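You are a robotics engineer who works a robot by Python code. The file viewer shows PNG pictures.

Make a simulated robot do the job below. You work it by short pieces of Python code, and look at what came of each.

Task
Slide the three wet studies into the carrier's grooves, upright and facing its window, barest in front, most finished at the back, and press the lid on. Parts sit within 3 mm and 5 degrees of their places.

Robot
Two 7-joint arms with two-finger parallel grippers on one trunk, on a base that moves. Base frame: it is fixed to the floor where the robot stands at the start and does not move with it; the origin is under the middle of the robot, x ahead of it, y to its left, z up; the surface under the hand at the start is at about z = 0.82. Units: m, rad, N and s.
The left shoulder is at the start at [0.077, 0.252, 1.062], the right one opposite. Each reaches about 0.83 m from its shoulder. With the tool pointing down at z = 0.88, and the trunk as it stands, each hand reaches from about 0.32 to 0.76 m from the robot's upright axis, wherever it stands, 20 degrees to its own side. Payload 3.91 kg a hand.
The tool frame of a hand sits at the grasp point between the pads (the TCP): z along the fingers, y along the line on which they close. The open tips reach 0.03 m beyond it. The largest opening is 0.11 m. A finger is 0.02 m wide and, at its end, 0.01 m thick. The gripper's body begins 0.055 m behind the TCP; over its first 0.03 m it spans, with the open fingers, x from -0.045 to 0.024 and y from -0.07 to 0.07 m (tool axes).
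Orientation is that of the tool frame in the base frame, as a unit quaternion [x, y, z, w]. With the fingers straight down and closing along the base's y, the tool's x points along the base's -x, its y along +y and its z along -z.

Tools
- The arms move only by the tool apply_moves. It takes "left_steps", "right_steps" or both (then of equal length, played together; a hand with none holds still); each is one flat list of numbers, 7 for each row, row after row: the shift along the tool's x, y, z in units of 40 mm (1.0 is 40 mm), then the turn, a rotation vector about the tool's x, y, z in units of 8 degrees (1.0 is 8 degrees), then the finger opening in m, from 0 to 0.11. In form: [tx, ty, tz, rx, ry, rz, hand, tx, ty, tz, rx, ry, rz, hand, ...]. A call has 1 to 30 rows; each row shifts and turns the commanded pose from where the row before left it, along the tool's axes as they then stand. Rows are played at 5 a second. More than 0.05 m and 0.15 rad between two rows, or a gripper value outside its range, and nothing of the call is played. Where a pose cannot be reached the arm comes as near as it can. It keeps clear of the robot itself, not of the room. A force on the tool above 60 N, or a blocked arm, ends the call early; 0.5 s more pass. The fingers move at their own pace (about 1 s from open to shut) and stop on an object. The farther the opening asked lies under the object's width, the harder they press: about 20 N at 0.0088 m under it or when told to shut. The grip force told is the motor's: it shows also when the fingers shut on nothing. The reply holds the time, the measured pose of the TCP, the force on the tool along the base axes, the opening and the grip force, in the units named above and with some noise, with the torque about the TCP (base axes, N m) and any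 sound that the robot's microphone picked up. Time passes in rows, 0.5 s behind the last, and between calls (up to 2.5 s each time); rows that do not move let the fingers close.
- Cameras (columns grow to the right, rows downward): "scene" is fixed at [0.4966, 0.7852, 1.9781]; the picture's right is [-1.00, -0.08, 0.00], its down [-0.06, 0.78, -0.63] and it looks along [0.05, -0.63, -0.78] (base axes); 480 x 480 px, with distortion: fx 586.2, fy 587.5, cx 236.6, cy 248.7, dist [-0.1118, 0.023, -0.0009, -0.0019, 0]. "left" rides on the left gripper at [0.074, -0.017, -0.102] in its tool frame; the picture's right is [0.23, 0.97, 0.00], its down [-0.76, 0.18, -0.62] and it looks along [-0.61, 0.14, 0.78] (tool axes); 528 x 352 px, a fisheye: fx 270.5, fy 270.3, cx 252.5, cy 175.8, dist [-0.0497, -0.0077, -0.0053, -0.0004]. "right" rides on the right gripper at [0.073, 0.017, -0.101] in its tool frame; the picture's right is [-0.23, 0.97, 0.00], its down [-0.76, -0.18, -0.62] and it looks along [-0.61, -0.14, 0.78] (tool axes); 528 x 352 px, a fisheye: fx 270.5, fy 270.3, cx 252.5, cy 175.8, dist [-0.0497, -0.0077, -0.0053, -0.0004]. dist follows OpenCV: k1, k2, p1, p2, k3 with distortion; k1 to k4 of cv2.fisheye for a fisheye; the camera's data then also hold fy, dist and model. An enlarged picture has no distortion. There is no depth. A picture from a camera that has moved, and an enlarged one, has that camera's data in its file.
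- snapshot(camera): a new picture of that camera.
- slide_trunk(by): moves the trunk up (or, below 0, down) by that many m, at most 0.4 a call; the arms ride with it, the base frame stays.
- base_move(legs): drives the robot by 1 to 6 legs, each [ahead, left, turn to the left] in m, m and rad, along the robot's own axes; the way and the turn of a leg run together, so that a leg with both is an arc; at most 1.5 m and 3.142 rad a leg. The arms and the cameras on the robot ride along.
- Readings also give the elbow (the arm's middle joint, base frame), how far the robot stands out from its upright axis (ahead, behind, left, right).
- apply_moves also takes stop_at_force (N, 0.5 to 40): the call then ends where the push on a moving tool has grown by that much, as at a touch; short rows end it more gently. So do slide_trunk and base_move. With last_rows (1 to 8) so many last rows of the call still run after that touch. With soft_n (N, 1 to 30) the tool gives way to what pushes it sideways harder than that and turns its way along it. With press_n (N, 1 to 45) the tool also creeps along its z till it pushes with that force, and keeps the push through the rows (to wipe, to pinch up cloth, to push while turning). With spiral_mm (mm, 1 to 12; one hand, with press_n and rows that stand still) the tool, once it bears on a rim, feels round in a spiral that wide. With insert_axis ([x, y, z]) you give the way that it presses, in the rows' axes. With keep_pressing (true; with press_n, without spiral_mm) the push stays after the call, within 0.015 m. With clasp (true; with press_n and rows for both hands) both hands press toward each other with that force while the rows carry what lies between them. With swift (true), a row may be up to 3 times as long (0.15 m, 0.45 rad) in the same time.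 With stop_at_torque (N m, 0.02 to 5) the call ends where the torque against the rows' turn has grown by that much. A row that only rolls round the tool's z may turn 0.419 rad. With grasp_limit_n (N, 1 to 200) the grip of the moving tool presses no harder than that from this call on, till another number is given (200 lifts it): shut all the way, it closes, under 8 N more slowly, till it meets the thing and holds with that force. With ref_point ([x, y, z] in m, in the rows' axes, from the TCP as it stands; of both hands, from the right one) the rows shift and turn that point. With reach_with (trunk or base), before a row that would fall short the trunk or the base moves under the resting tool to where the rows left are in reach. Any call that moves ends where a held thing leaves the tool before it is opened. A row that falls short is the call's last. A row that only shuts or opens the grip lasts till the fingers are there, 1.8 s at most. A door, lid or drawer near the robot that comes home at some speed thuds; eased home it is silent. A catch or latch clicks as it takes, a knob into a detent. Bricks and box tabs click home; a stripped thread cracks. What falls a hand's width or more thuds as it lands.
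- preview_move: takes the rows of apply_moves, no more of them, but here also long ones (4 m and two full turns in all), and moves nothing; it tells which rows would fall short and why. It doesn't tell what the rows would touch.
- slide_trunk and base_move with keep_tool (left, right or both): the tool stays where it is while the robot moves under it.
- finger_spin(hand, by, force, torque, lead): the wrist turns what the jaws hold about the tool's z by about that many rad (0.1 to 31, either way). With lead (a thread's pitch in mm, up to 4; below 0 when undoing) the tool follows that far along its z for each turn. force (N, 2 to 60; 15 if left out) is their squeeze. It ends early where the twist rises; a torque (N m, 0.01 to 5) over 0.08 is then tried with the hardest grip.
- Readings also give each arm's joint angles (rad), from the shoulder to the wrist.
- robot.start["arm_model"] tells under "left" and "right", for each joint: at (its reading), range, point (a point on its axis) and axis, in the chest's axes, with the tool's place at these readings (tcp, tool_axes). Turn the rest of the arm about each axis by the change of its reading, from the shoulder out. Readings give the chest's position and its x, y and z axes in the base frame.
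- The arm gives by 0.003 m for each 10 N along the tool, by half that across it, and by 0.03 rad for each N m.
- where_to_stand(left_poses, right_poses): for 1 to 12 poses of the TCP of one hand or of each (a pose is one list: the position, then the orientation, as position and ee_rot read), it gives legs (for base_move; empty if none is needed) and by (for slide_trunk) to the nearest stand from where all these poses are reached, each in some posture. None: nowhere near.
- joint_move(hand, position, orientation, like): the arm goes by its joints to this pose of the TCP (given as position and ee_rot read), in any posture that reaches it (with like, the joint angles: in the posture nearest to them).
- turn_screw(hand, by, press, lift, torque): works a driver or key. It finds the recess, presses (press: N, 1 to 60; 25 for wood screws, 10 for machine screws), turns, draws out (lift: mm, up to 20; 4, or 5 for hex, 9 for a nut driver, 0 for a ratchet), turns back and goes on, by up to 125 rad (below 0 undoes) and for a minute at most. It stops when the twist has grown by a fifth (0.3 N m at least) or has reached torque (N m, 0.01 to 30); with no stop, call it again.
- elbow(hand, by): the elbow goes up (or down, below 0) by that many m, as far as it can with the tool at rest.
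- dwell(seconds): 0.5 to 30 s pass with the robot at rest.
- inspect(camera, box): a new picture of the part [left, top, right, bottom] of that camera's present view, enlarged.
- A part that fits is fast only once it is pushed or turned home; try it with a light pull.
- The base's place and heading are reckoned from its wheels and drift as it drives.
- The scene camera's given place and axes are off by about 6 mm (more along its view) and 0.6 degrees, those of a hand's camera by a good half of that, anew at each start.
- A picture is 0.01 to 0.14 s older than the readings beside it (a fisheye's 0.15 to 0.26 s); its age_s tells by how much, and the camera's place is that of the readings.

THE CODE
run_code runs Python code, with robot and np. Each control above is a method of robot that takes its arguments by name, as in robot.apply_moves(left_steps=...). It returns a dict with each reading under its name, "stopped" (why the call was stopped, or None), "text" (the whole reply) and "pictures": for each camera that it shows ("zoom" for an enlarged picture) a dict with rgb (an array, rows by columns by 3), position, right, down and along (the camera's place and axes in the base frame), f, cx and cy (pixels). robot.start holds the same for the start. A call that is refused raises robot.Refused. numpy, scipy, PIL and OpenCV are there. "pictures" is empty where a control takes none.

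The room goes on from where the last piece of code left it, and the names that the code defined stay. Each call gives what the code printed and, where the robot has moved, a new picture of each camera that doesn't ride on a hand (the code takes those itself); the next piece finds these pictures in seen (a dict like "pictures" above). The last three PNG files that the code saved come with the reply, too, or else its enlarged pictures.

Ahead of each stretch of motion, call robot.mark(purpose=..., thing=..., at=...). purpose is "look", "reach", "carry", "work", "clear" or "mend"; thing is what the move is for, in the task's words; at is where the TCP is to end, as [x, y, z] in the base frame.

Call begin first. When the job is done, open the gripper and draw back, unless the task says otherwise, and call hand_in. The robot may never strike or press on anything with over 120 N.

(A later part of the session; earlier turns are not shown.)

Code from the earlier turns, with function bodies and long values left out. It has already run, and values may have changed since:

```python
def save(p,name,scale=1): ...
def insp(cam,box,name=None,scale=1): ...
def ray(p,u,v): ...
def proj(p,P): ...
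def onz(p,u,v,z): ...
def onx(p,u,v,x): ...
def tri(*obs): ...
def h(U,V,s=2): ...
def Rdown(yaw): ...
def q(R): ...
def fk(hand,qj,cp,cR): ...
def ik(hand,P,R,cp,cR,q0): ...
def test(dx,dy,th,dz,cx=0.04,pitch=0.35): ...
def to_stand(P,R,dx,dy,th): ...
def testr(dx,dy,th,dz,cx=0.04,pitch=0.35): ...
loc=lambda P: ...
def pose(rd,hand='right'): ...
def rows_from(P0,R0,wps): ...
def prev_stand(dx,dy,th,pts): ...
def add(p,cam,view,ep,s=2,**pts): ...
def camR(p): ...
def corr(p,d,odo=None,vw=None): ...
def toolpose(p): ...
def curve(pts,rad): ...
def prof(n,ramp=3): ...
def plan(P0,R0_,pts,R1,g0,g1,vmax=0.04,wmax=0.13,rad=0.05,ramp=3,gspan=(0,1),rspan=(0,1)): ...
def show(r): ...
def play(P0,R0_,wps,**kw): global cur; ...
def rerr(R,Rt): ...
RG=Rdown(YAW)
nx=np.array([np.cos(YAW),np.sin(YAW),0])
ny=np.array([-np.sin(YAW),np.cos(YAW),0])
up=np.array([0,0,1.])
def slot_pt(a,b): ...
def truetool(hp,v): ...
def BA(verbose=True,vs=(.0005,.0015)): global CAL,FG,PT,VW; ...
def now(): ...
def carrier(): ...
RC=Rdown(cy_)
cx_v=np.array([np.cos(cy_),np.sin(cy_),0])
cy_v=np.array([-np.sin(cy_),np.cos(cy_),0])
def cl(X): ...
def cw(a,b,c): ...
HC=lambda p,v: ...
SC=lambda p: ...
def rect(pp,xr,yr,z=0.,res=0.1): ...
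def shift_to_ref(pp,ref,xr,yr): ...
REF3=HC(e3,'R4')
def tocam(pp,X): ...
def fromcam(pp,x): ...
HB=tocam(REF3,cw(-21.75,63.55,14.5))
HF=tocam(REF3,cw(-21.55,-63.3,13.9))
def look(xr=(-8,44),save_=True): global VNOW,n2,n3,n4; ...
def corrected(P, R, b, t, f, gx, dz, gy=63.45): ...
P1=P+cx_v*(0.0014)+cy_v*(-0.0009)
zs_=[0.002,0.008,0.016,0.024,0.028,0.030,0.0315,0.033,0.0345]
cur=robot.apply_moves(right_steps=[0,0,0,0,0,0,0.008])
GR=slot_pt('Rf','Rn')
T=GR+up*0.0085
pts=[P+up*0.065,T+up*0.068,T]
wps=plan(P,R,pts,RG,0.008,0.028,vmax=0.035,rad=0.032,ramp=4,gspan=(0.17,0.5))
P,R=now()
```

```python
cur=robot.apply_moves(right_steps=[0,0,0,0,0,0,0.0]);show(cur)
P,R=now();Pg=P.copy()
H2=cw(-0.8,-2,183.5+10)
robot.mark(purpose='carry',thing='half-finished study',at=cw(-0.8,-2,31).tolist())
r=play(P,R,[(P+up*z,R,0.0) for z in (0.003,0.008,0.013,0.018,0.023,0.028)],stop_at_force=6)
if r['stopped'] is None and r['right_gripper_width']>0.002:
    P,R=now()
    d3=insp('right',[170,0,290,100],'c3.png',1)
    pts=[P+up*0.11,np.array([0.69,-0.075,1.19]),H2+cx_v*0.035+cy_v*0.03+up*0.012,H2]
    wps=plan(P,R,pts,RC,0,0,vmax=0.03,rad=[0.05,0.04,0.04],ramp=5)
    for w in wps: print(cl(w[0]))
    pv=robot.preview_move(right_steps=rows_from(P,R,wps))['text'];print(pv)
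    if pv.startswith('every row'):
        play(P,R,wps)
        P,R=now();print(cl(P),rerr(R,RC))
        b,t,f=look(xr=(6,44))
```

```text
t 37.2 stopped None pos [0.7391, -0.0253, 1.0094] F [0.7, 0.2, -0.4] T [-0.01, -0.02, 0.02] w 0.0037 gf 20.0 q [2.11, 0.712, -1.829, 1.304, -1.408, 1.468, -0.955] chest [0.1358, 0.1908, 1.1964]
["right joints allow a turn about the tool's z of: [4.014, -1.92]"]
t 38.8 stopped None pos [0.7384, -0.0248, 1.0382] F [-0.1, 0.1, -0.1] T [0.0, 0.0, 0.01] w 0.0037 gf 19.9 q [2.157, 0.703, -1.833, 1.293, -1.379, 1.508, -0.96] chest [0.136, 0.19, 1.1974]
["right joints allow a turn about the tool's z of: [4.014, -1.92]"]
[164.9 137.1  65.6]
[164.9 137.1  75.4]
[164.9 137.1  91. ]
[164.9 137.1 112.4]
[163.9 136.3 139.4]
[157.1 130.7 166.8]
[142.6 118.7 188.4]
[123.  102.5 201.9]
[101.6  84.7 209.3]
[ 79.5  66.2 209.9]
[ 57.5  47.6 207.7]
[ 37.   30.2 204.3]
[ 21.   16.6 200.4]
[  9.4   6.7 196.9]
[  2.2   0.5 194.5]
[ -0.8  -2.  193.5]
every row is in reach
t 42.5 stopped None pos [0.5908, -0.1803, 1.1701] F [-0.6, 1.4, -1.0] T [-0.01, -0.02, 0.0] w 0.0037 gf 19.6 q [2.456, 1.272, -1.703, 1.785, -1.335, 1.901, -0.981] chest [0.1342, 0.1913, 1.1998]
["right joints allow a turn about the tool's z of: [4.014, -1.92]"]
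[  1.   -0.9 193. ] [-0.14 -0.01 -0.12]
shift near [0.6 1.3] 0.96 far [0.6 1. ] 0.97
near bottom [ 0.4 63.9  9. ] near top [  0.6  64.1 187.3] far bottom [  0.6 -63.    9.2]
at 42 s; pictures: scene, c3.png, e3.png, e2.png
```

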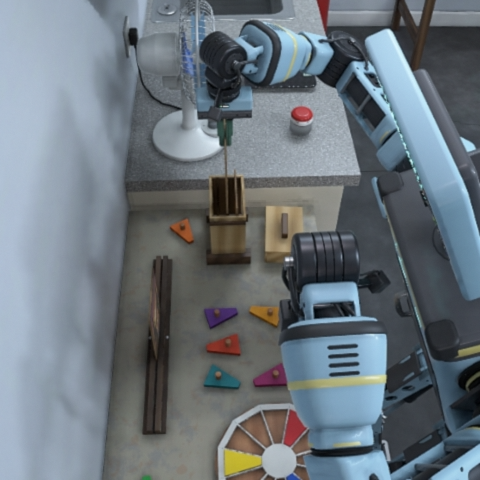

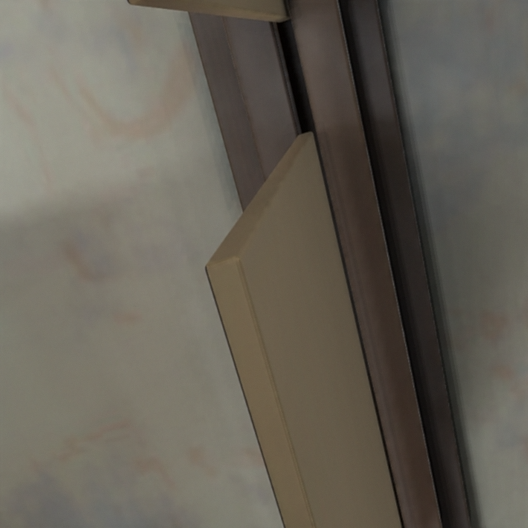

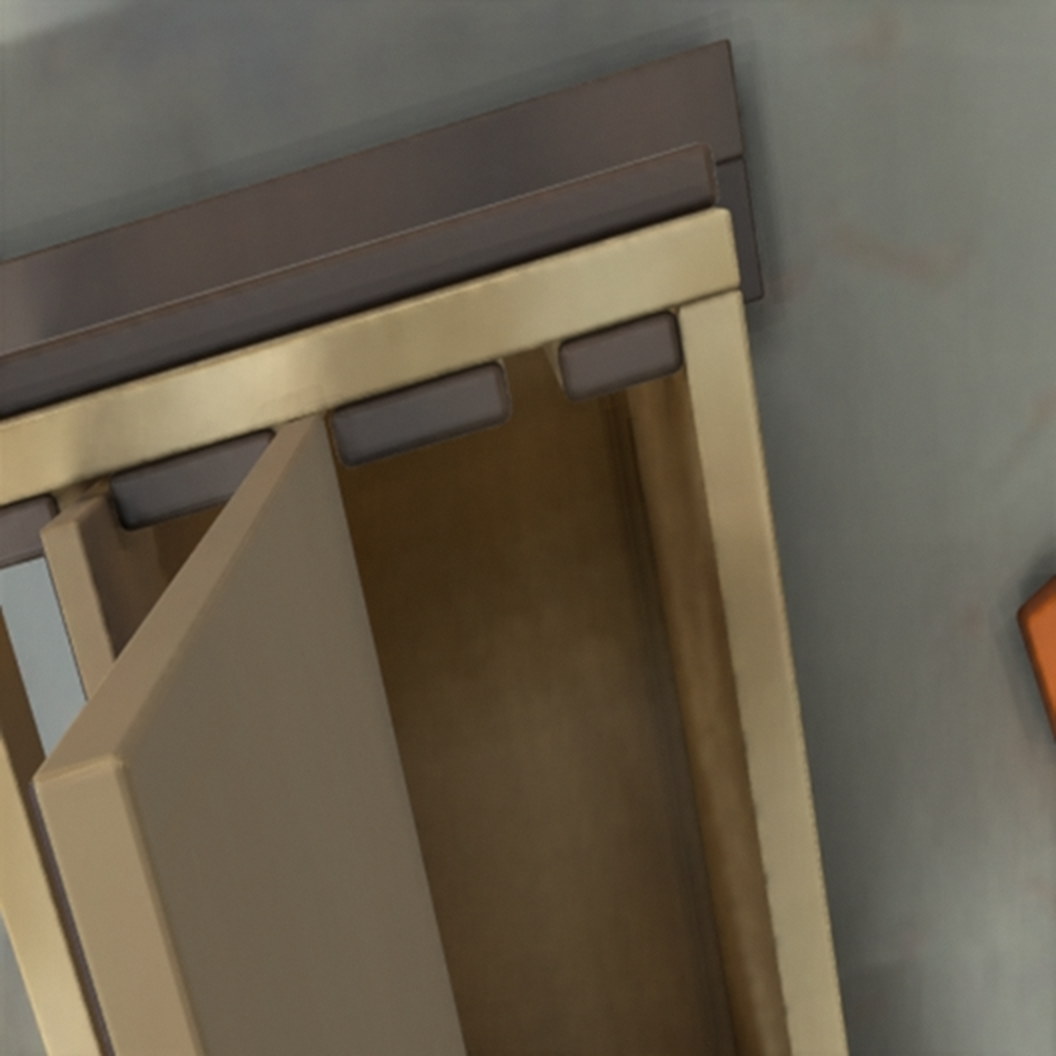

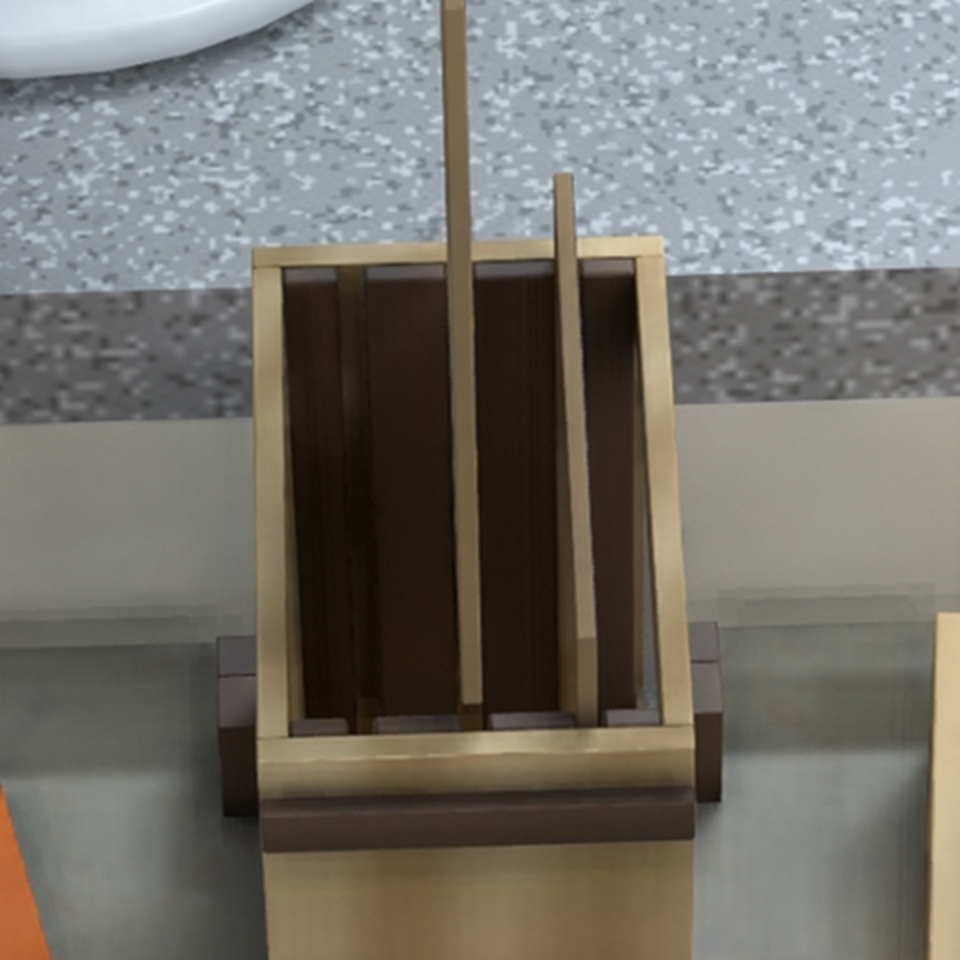

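```python
k1=insp('right',[225,2,255,32],'k1.png',2)
k2=insp('scene',[196,110,276,190],'k2.png',2)
p3=HC(n3,np.zeros(6));s3,_=shift_to_ref(p3,REF3,(6,44),(58,71))
pk=HC(k1,np.zeros(6));pk['position']=pk['position']-(cx_v*s3[0]+cy_v*s3[1])/1000
for n,X in [('groove front',cw(-2.75,64,0)),('groove back',cw(2.75,64,0)),('HB',fromcam(pk,HB))]: print(n,(proj(pk,X)[0]+.5)*2-.5)
print(k1['f'])
```

```text
groove front [445.5407 504.4651]
groove back [530.9987 479.4497]
HB [487.9391 503.1304]
1969.7
at 42 s; pictures: k1.png, k2.png
```

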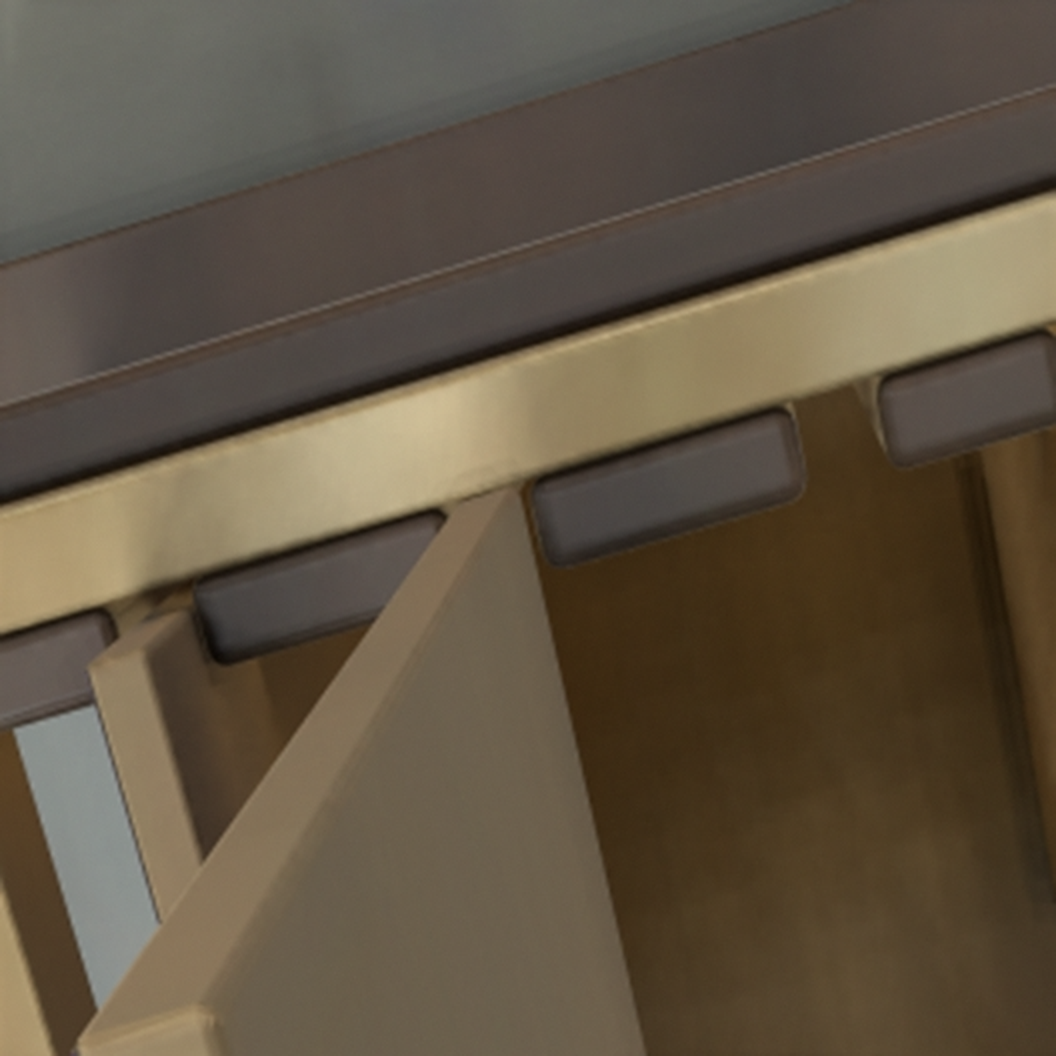

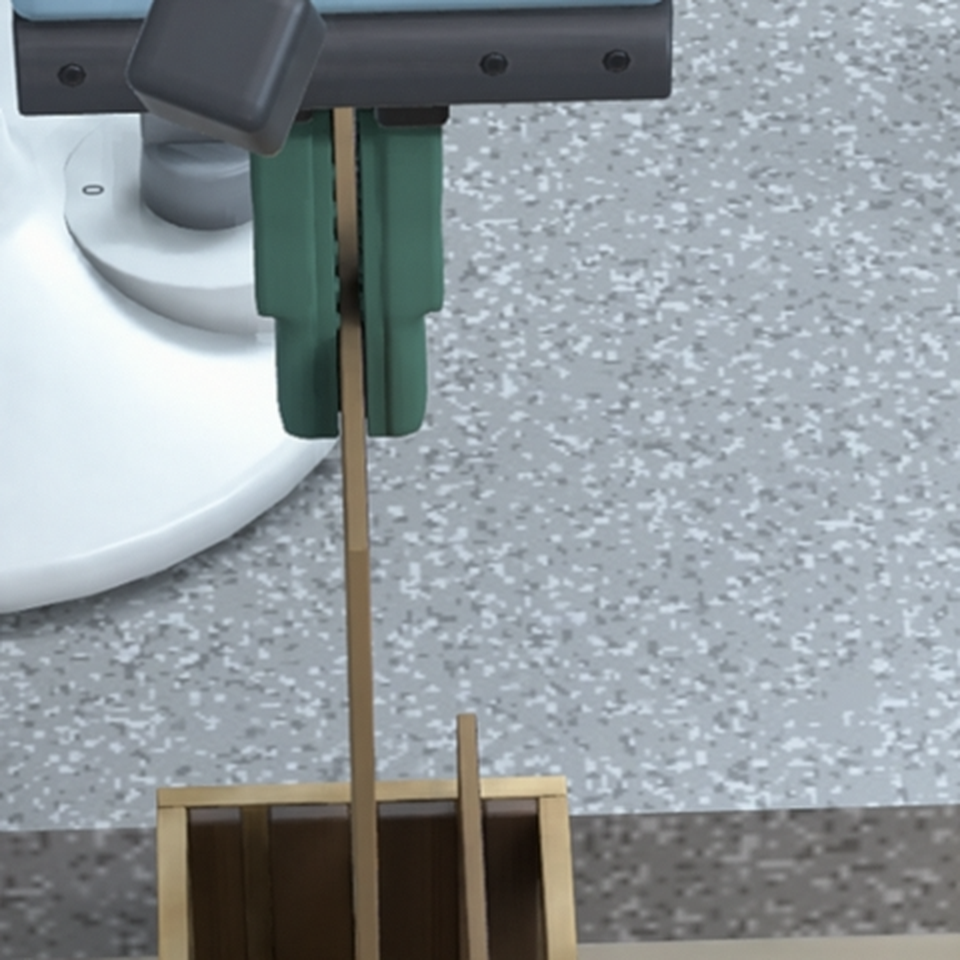

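```python
def shifted(p,s):
    pp=HC(p,np.zeros(6));pp['position']=pp['position']-(cx_v*s[0]+cy_v*s[1])/1000;return pp
Xb,e=tri((pk,*h(487,495)),(SC(n2),*h(472.5,704)));print(cl(Xb),e)
Xt,e=tri((shifted(n3,s3),*h(78,769)),(SC(k2),*h(358,551)));print(cl(Xt),e)
Xb=onz(pk,*h(487,495),Xb[2])
dHB=tocam(pk,Xb)-HB;print(dHB*1000);HB=HB+dHB;HF=HF+dHB
b,t,f=look(xr=(6,44),save_=False)
t2=(t+cl(Xt))/2
P,R=now()
P1,R1=corrected(P,R,b,t2,f,0,-(b[2]-3)/1000);print(cl(P),cl(P1),rerr(R1,R))
play(P,R,plan(P,R,[P1],R1,0,0,vmax=0.004,ramp=1.5))
b,t,f=look(xr=(6,44));P,R=now();print(cl(P))
```

```text
[ 0.4 64.3  8.4] [0.0, 0.0]
[  0.7  64.1 187.1] [0.2, 0.2]
[-0.0718 -0.6494  0.2291]
shift near [0.6 1.3] 0.96 far [0.6 1. ] 0.97
near bottom [ 0.4 64.3  8.4] near top [  0.6  64.1 187.3] far bottom [  0.6 -62.6   8.6]
[  1.   -0.9 193. ] [  0.2  -1.6 187.6] [-0.05 -0.09 -0.09]
t 43.4 stopped None pos [0.5897, -0.181, 1.1638] F [0.0, 0.3, -0.3] T [0.02, 0.01, -0.02] w 0.0037 gf 19.4 q [2.447, 1.281, -1.705, 1.794, -1.342, 1.892, -0.981] chest [0.1342, 0.1913, 1.1998]
["right joints allow a turn about the tool's z of: [4.014, -1.92]"]
shift near [-0.8  1.4] 0.96 far [-0.8  1.1] 0.98
near bottom [ 0.2 63.1  3.8] near top [  0.5  63.  182.8] far bottom [  0.2 -63.8   4. ]
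[ -0.4  -1.7 187.5]
at 43 s; pictures: scene, e3.png, e2.png
```

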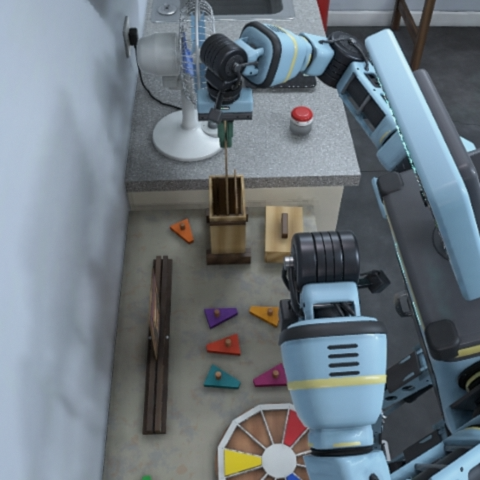

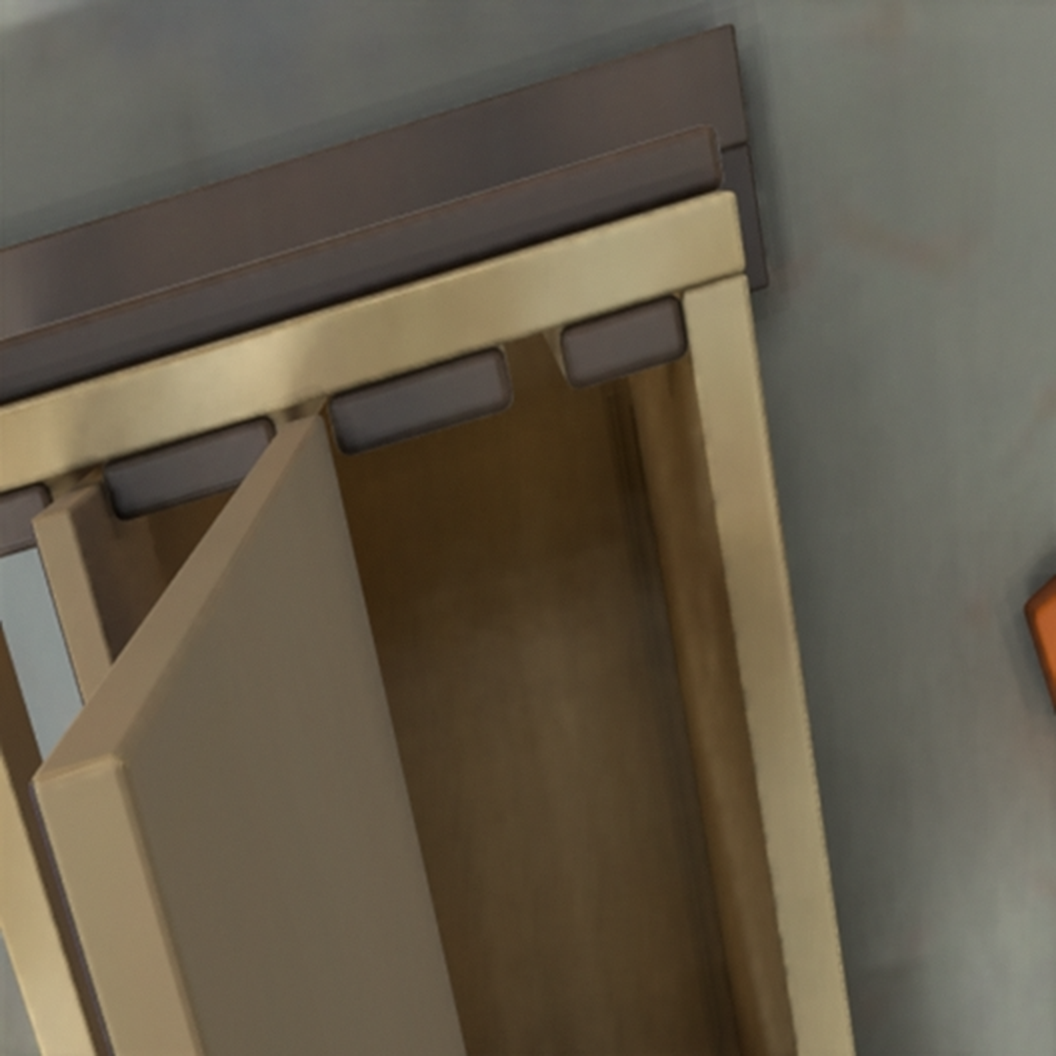

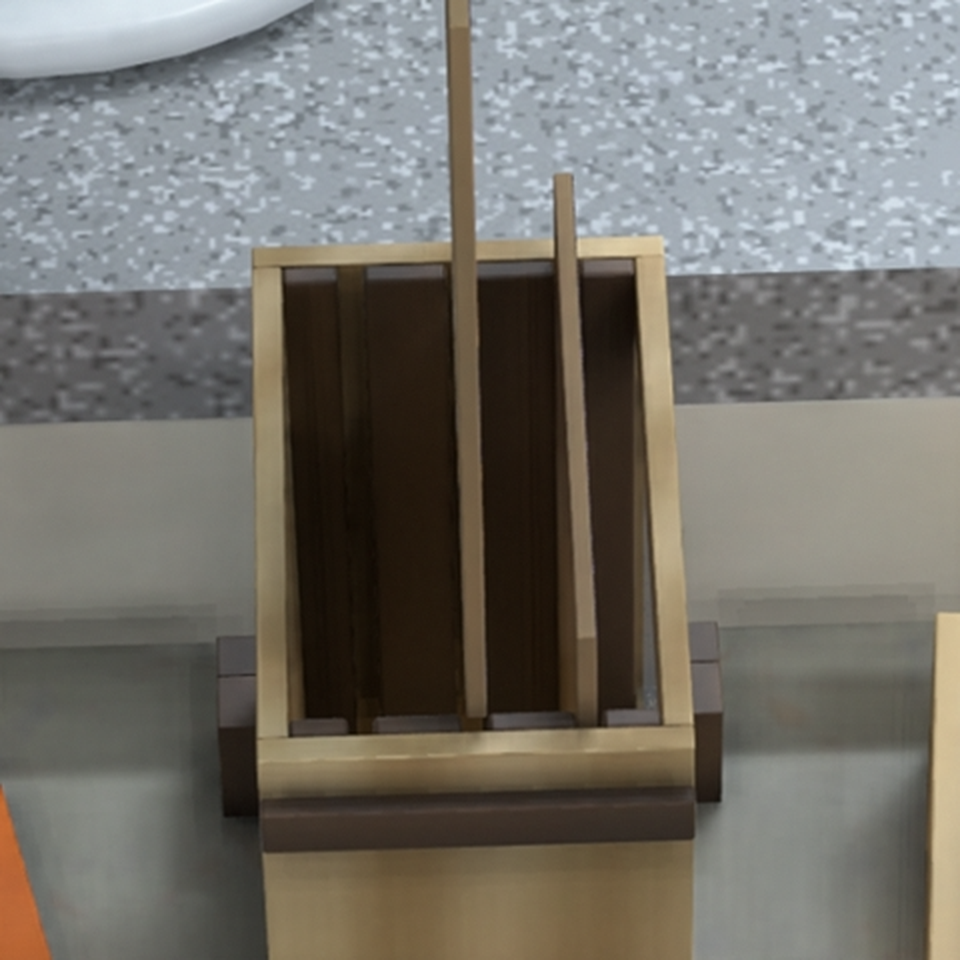

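```python
P1=P+cy_v*0.00025
wps=[(P1-up*z,R,0.) for z in (0.001,0.0025,0.004,0.006,0.009,0.014,0.03,0.05,0.07)]
r=play(P,R,wps,stop_at_force=3.5)
b,t,f=look(xr=(6,36));P,R=now();print(cl(P))
```

```text
t 47.2 stopped None pos [0.5891, -0.1818, 1.0937] F [-0.5, 1.2, 0.1] T [0.11, 0.02, -0.03] w 0.0037 gf 20.0 q [2.313, 1.344, -1.742, 1.876, -1.426, 1.738, -0.984] chest [0.1342, 0.1915, 1.1998]
["right joints allow a turn about the tool's z of: [4.014, -1.92]"]
shift near [-0.4  1.1] 0.95 far [-0.5  3.1] 0.29
near bottom [  0.   62.8 -68. ] near top [  0.2  62.  110.9] far bottom [  0.3 -64.  -68.3]
[ -0.6  -2.8 116.4]
at 47 s; pictures: scene, e3.png, e2.png
```

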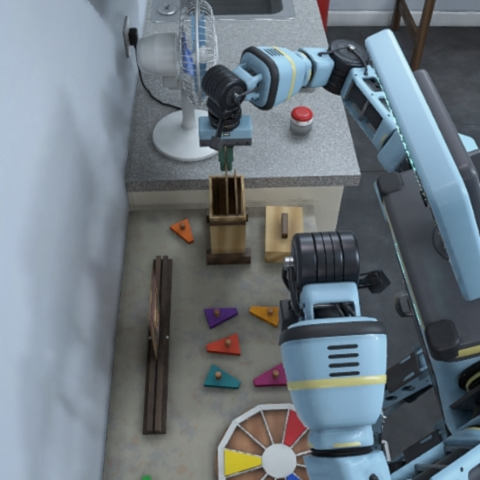

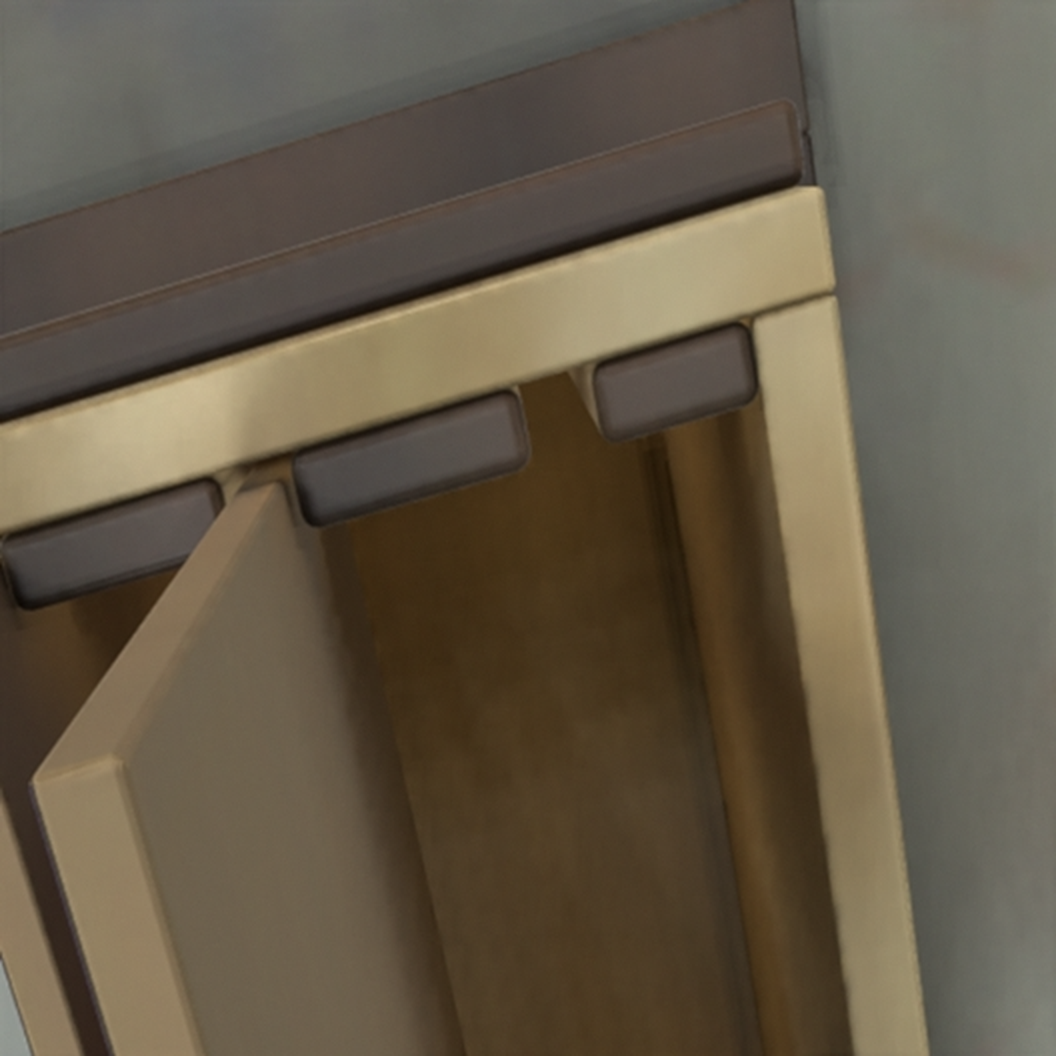

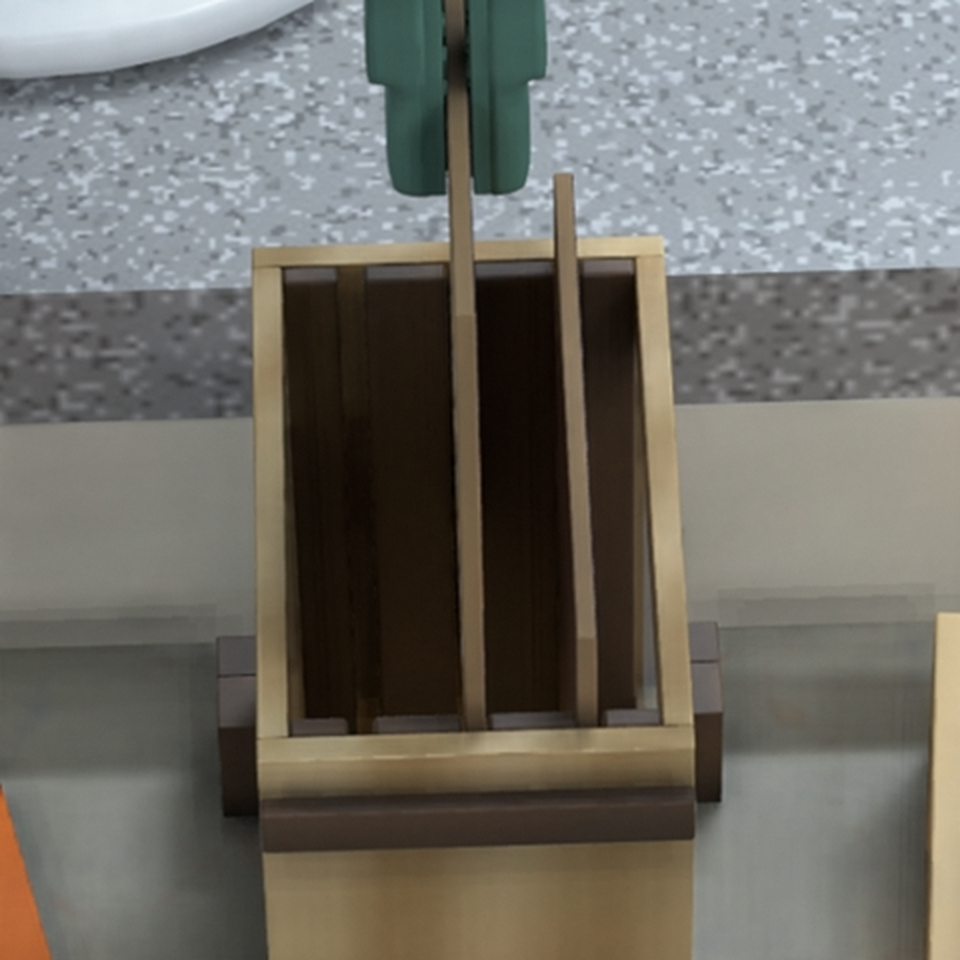

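```python
P1=P+cy_v*0.0009
wps=[(P1-up*z,R,0.) for z in (0.005,0.025,0.05,0.075,0.079,0.082,0.0835,0.085,0.0865,0.088)]
r=play(P,R,wps,stop_at_force=4.5)
P,R=now();print(cl(P))
g1=insp('right',[170,0,310,140],'e3.png',2)
g2=insp('scene',[188,155,268,235],'e2.png',2)
```

```text
t 51.7 stopped None pos [0.5904, -0.1793, 1.0079] F [-0.6, -0.5, 2.5] T [-0.08, 0.03, -0.03] w 0.0037 gf 20.1 q [2.149, 1.361, -1.829, 1.915, -1.538, 1.524, -0.976] chest [0.1326, 0.1911, 1.2041]
["right joints allow a turn about the tool's z of: [3.84, -1.92]"]
[ 0.  -0.4 30.8]
at 52 s; pictures: scene, e3.png, e2.png
```

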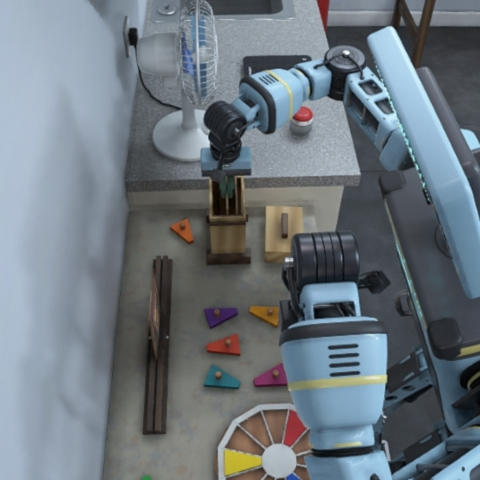

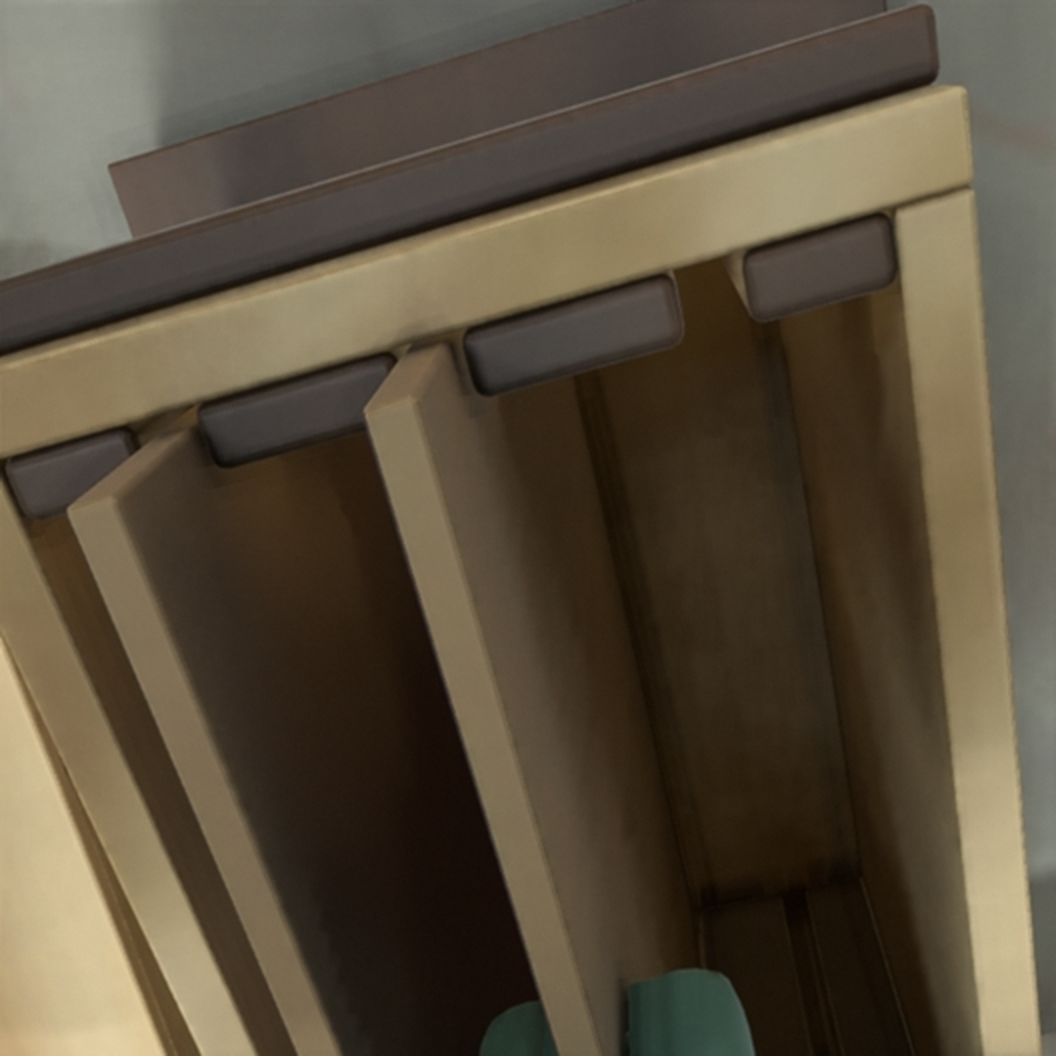

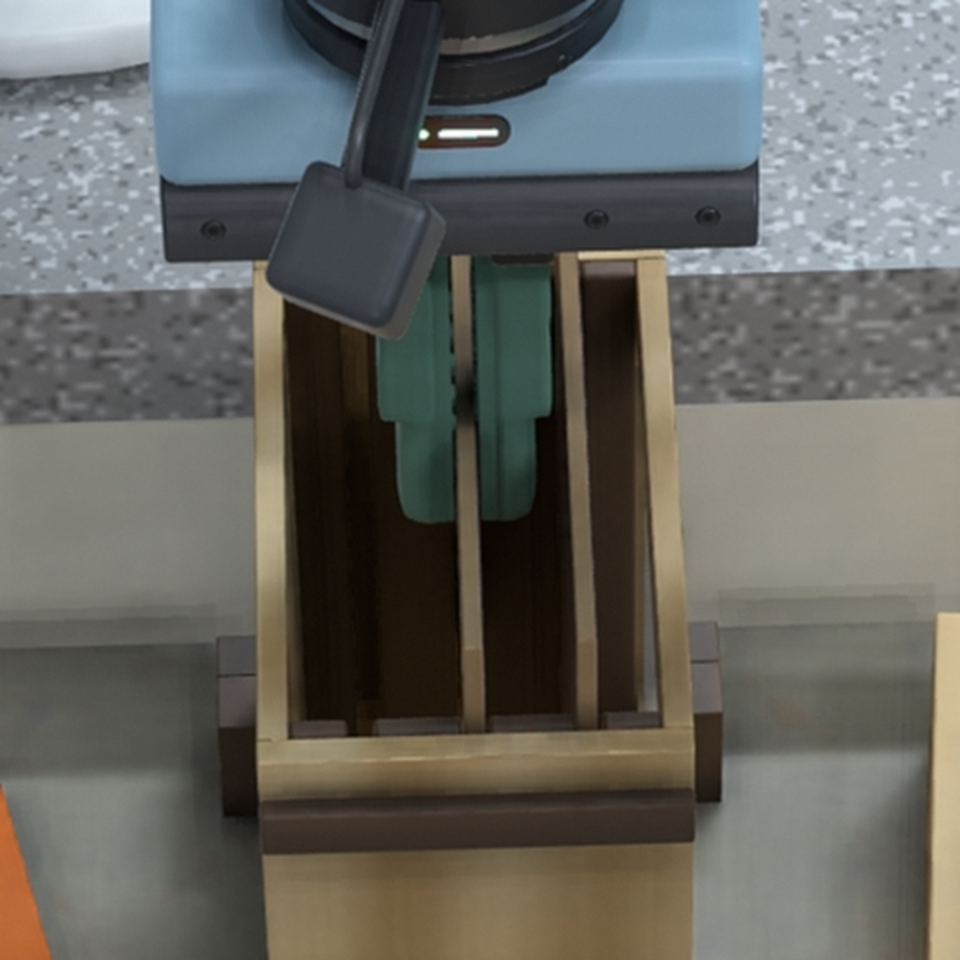

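```python
robot.mark(purpose='clear',thing='half-finished study',at=(P+up*0.05).tolist())
cur=robot.apply_moves(right_steps=[0,0,0,0,0,0,0.007]);show(cur)
P,R=now()
GM=slot_pt('Mf','Mn');T=GM+up*0.0095-ny*0.0005;print(T)
pts=[P+up*0.07,T+up*0.07,T]
wps=plan(P,R,pts,RG,0.007,0.028,vmax=0.038,rad=0.032,ramp=4,gspan=(0.15,0.5))
for w in wps: print(w[0],round(w[2],3))
robot.mark(purpose='reach',thing='most finished study',at=T.tolist())
play(P,R,wps)
P,R=now();print(len(wps),P-T,rerr(R,RG))
c1=insp('right',[190,110,320,225],'c1.png',1)
c2=insp('scene',[110,260,190,340],'c2.png',2)
c3=insp('right',[170,0,290,100],'c3.png',2)
```

```text
t 52.2 stopped None pos [0.5908, -0.1788, 1.0063] F [0.2, 0.5, -0.1] T [0.0, -0.02, 0.01] w 0.0072 gf 0.1 q [2.145, 1.361, -1.831, 1.915, -1.541, 1.518, -0.976] chest [0.1328, 0.1911, 1.204]
["right joints allow a turn about the tool's z of: [3.84, -1.92]"]
[0.7223 0.1263 1.0122]
[ 0.5904 -0.1801  1.0127] 0.007
[ 0.5904 -0.1801  1.0281] 0.007
[ 0.5907 -0.1795  1.0525] 0.007
[ 0.599  -0.1602  1.0757] 0.009
[ 0.6133 -0.127   1.0774] 0.013
[ 0.6276 -0.0937  1.078 ] 0.018
[ 0.6419 -0.0604  1.0786] 0.023
[ 0.6562 -0.0271  1.0793] 0.028
[0.6706 0.0062 1.0799] 0.028
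[0.6849 0.0395 1.0805] 0.028
[0.6992 0.0727 1.0812] 0.028
[0.7135 0.106  1.0809] 0.028
[0.722  0.1257 1.0584] 0.028
[0.7223 0.1263 1.0339] 0.028
[0.7223 0.1263 1.0185] 0.028
[0.7223 0.1263 1.0122] 0.028
t 55.8 stopped None pos [0.7187, 0.1251, 1.0119] F [0.1, 0.3, 0.3] T [-0.01, -0.02, -0.01] w 0.0275 gf 0.0 q [2.032, 0.415, -1.724, 1.239, -1.447, 1.494, -0.716] chest [0.1341, 0.1908, 1.1992]
["right joints allow a turn about the tool's z of: [3.665, -2.269]"]
16 [-0.0028 -0.0016 -0.0004] [ 0.07 -0.11  0.26]
at 56 s; pictures: scene, c1.png, c2.png, c3.png
```

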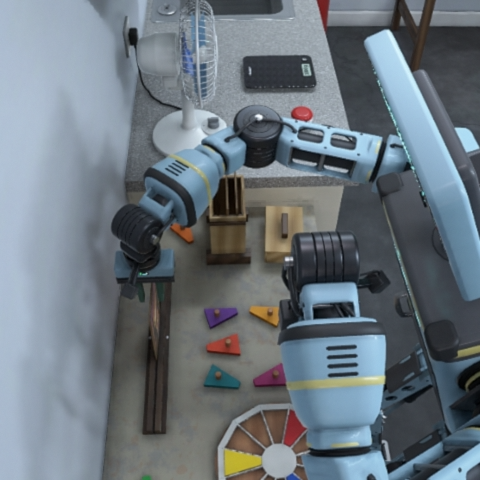

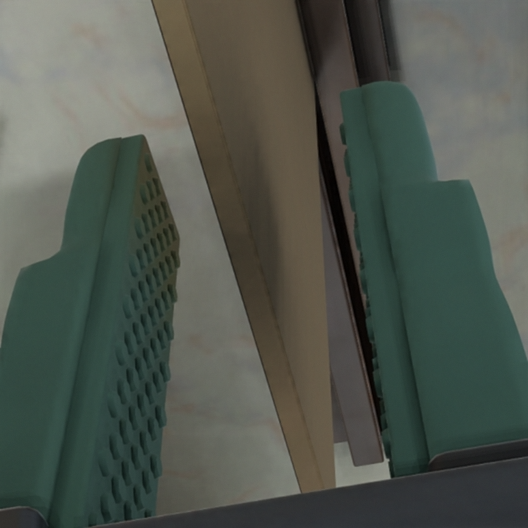

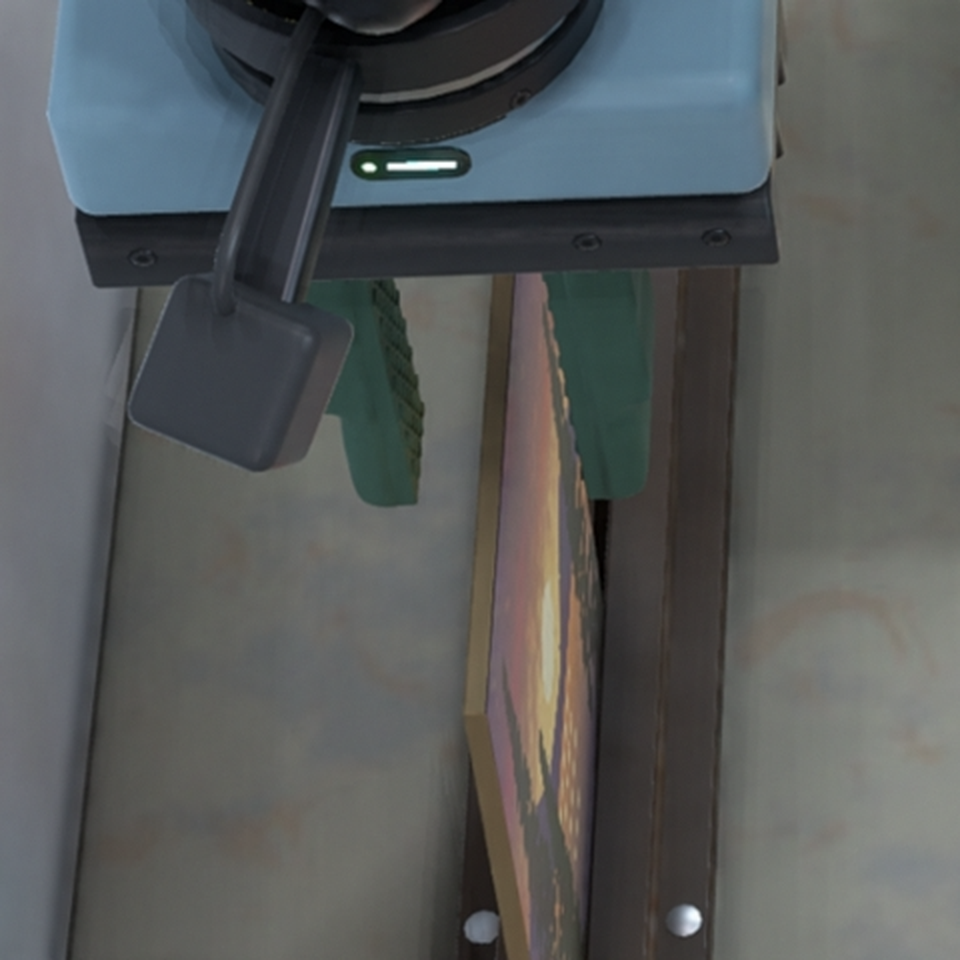

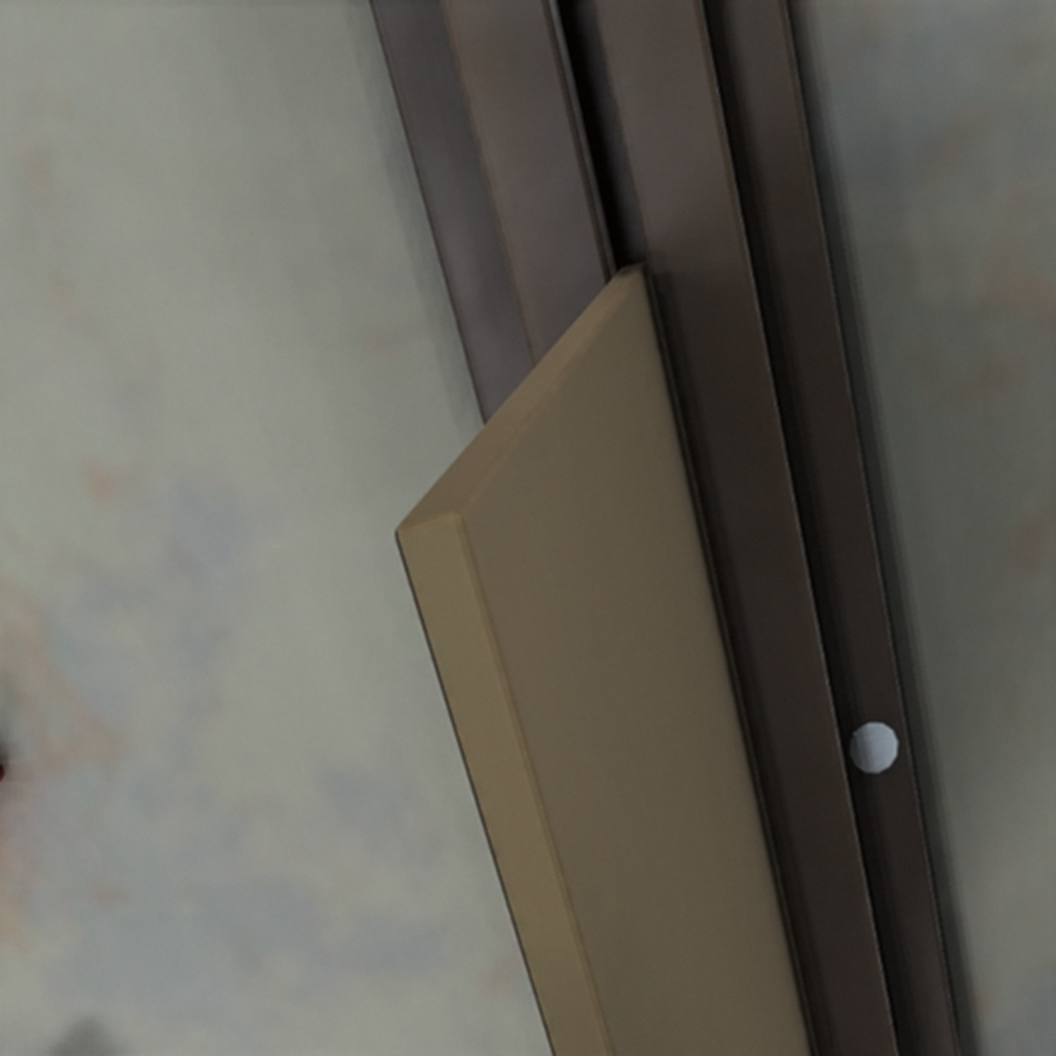

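```python
T2=P+nx*0.0028+ny*0.0003-up*0.0008
play(P,R,[(T2,RG,0.0),(T2,RG,0.0),(T2,RG,0.0)])
P,R=now();Pg=P.copy();print(P-T)
H3=cw(22,-1.5,183.5+10.5)
ok=0.002<cur['right_gripper_width']<0.005 and np.hypot(*cur['right_force'][:2])<3
if ok:
  robot.mark(purpose='carry',thing='most finished study',at=cw(22,-1.5,31).tolist())
  r=play(P,R,[(P+up*z,R,0.0) for z in (0.003,0.008,0.013,0.018,0.023,0.028)],stop_at_force=6)
  if r['stopped'] is None and r['right_gripper_width']>0.002:
    P,R=now()
    d3=insp('right',[170,0,290,100],'c3.png',1)
    pts=[P+up*0.10,np.array([0.675,0.01,1.188]),H3+cx_v*0.018+cy_v*0.07+up*0.014,H3]
    wps=plan(P,R,pts,RC,0,0,vmax=0.032,rad=[0.06,0.05,0.05],ramp=5)
    for w in wps: print(cl(w[0]))
    pv=robot.preview_move(right_steps=rows_from(P,R,wps))['text'];print(pv)
    if pv.startswith('every row'):
        play(P,R,wps)
        P,R=now();print(cl(P),rerr(R,RC))
        b,t,f=look(xr=(27,45))
```

```text
t 56.5 stopped None pos [0.7233, 0.1268, 1.0106] F [-1.5, -0.2, 0.1] T [0.02, 0.11, 0.02] w 0.0035 gf 20.1 q [2.028, 0.401, -1.723, 1.208, -1.443, 1.496, -0.726] chest [0.1341, 0.1909, 1.1991]
["right joints allow a turn about the tool's z of: [3.665, -2.269]"]
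[ 0.0011 -0.     -0.0021]
t 58.1 stopped None pos [0.7239, 0.1276, 1.0401] F [0.8, -0.9, -0.8] T [0.01, 0.0, -0.01] w 0.0034 gf 20.0 q [2.068, 0.396, -1.702, 1.194, -1.424, 1.545, -0.731] chest [0.1342, 0.1909, 1.1992]
["right joints allow a turn about the tool's z of: [4.014, -2.269]"]
[168.1 290.2  67.4]
[168.1 290.2  78.2]
[168.1 290.2  95.2]
[167.6 289.2 118.5]
[163.3 281.5 146.6]
[153.3 263.7 170.2]
[139.7 239.5 184.9]
[125.2 213.7 195.9]
[110.2 187.3 204.4]
[ 94.6 160.4 209. ]
[ 78.6 133.3 209.8]
[ 62.5 106.2 209. ]
[ 48.1  78.2 207.1]
[ 37.   51.  203.7]
[ 30.   29.1 200.1]
[ 25.7  12.9 196.9]
[ 23.1   2.7 194.8]
[ 22.   -1.5 194. ]
every row is in reach
t 62.2 stopped None pos [0.6119, -0.1787, 1.173] F [0.0, -0.6, -2.1] T [0.0, -0.02, 0.01] w 0.0034 gf 20.5 q [2.304, 1.22, -1.552, 1.698, -1.384, 1.925, -1.007] chest [0.1339, 0.1907, 1.2034]
["right joints allow a turn about the tool's z of: [4.014, -1.92]"]
[ 21.8  -1.7 195.5] [ 0.03 -0.08 -0.3 ]
shift near [-0.6  1.6] 0.93 far [-1.   1.7] 0.97
near bottom [22.6 63.6 10.7] near top [ 22.6  63.  189.6] far bottom [ 22.8 -63.2  10.5]
at 62 s; pictures: scene, c3.png, e3.png, e2.png
```

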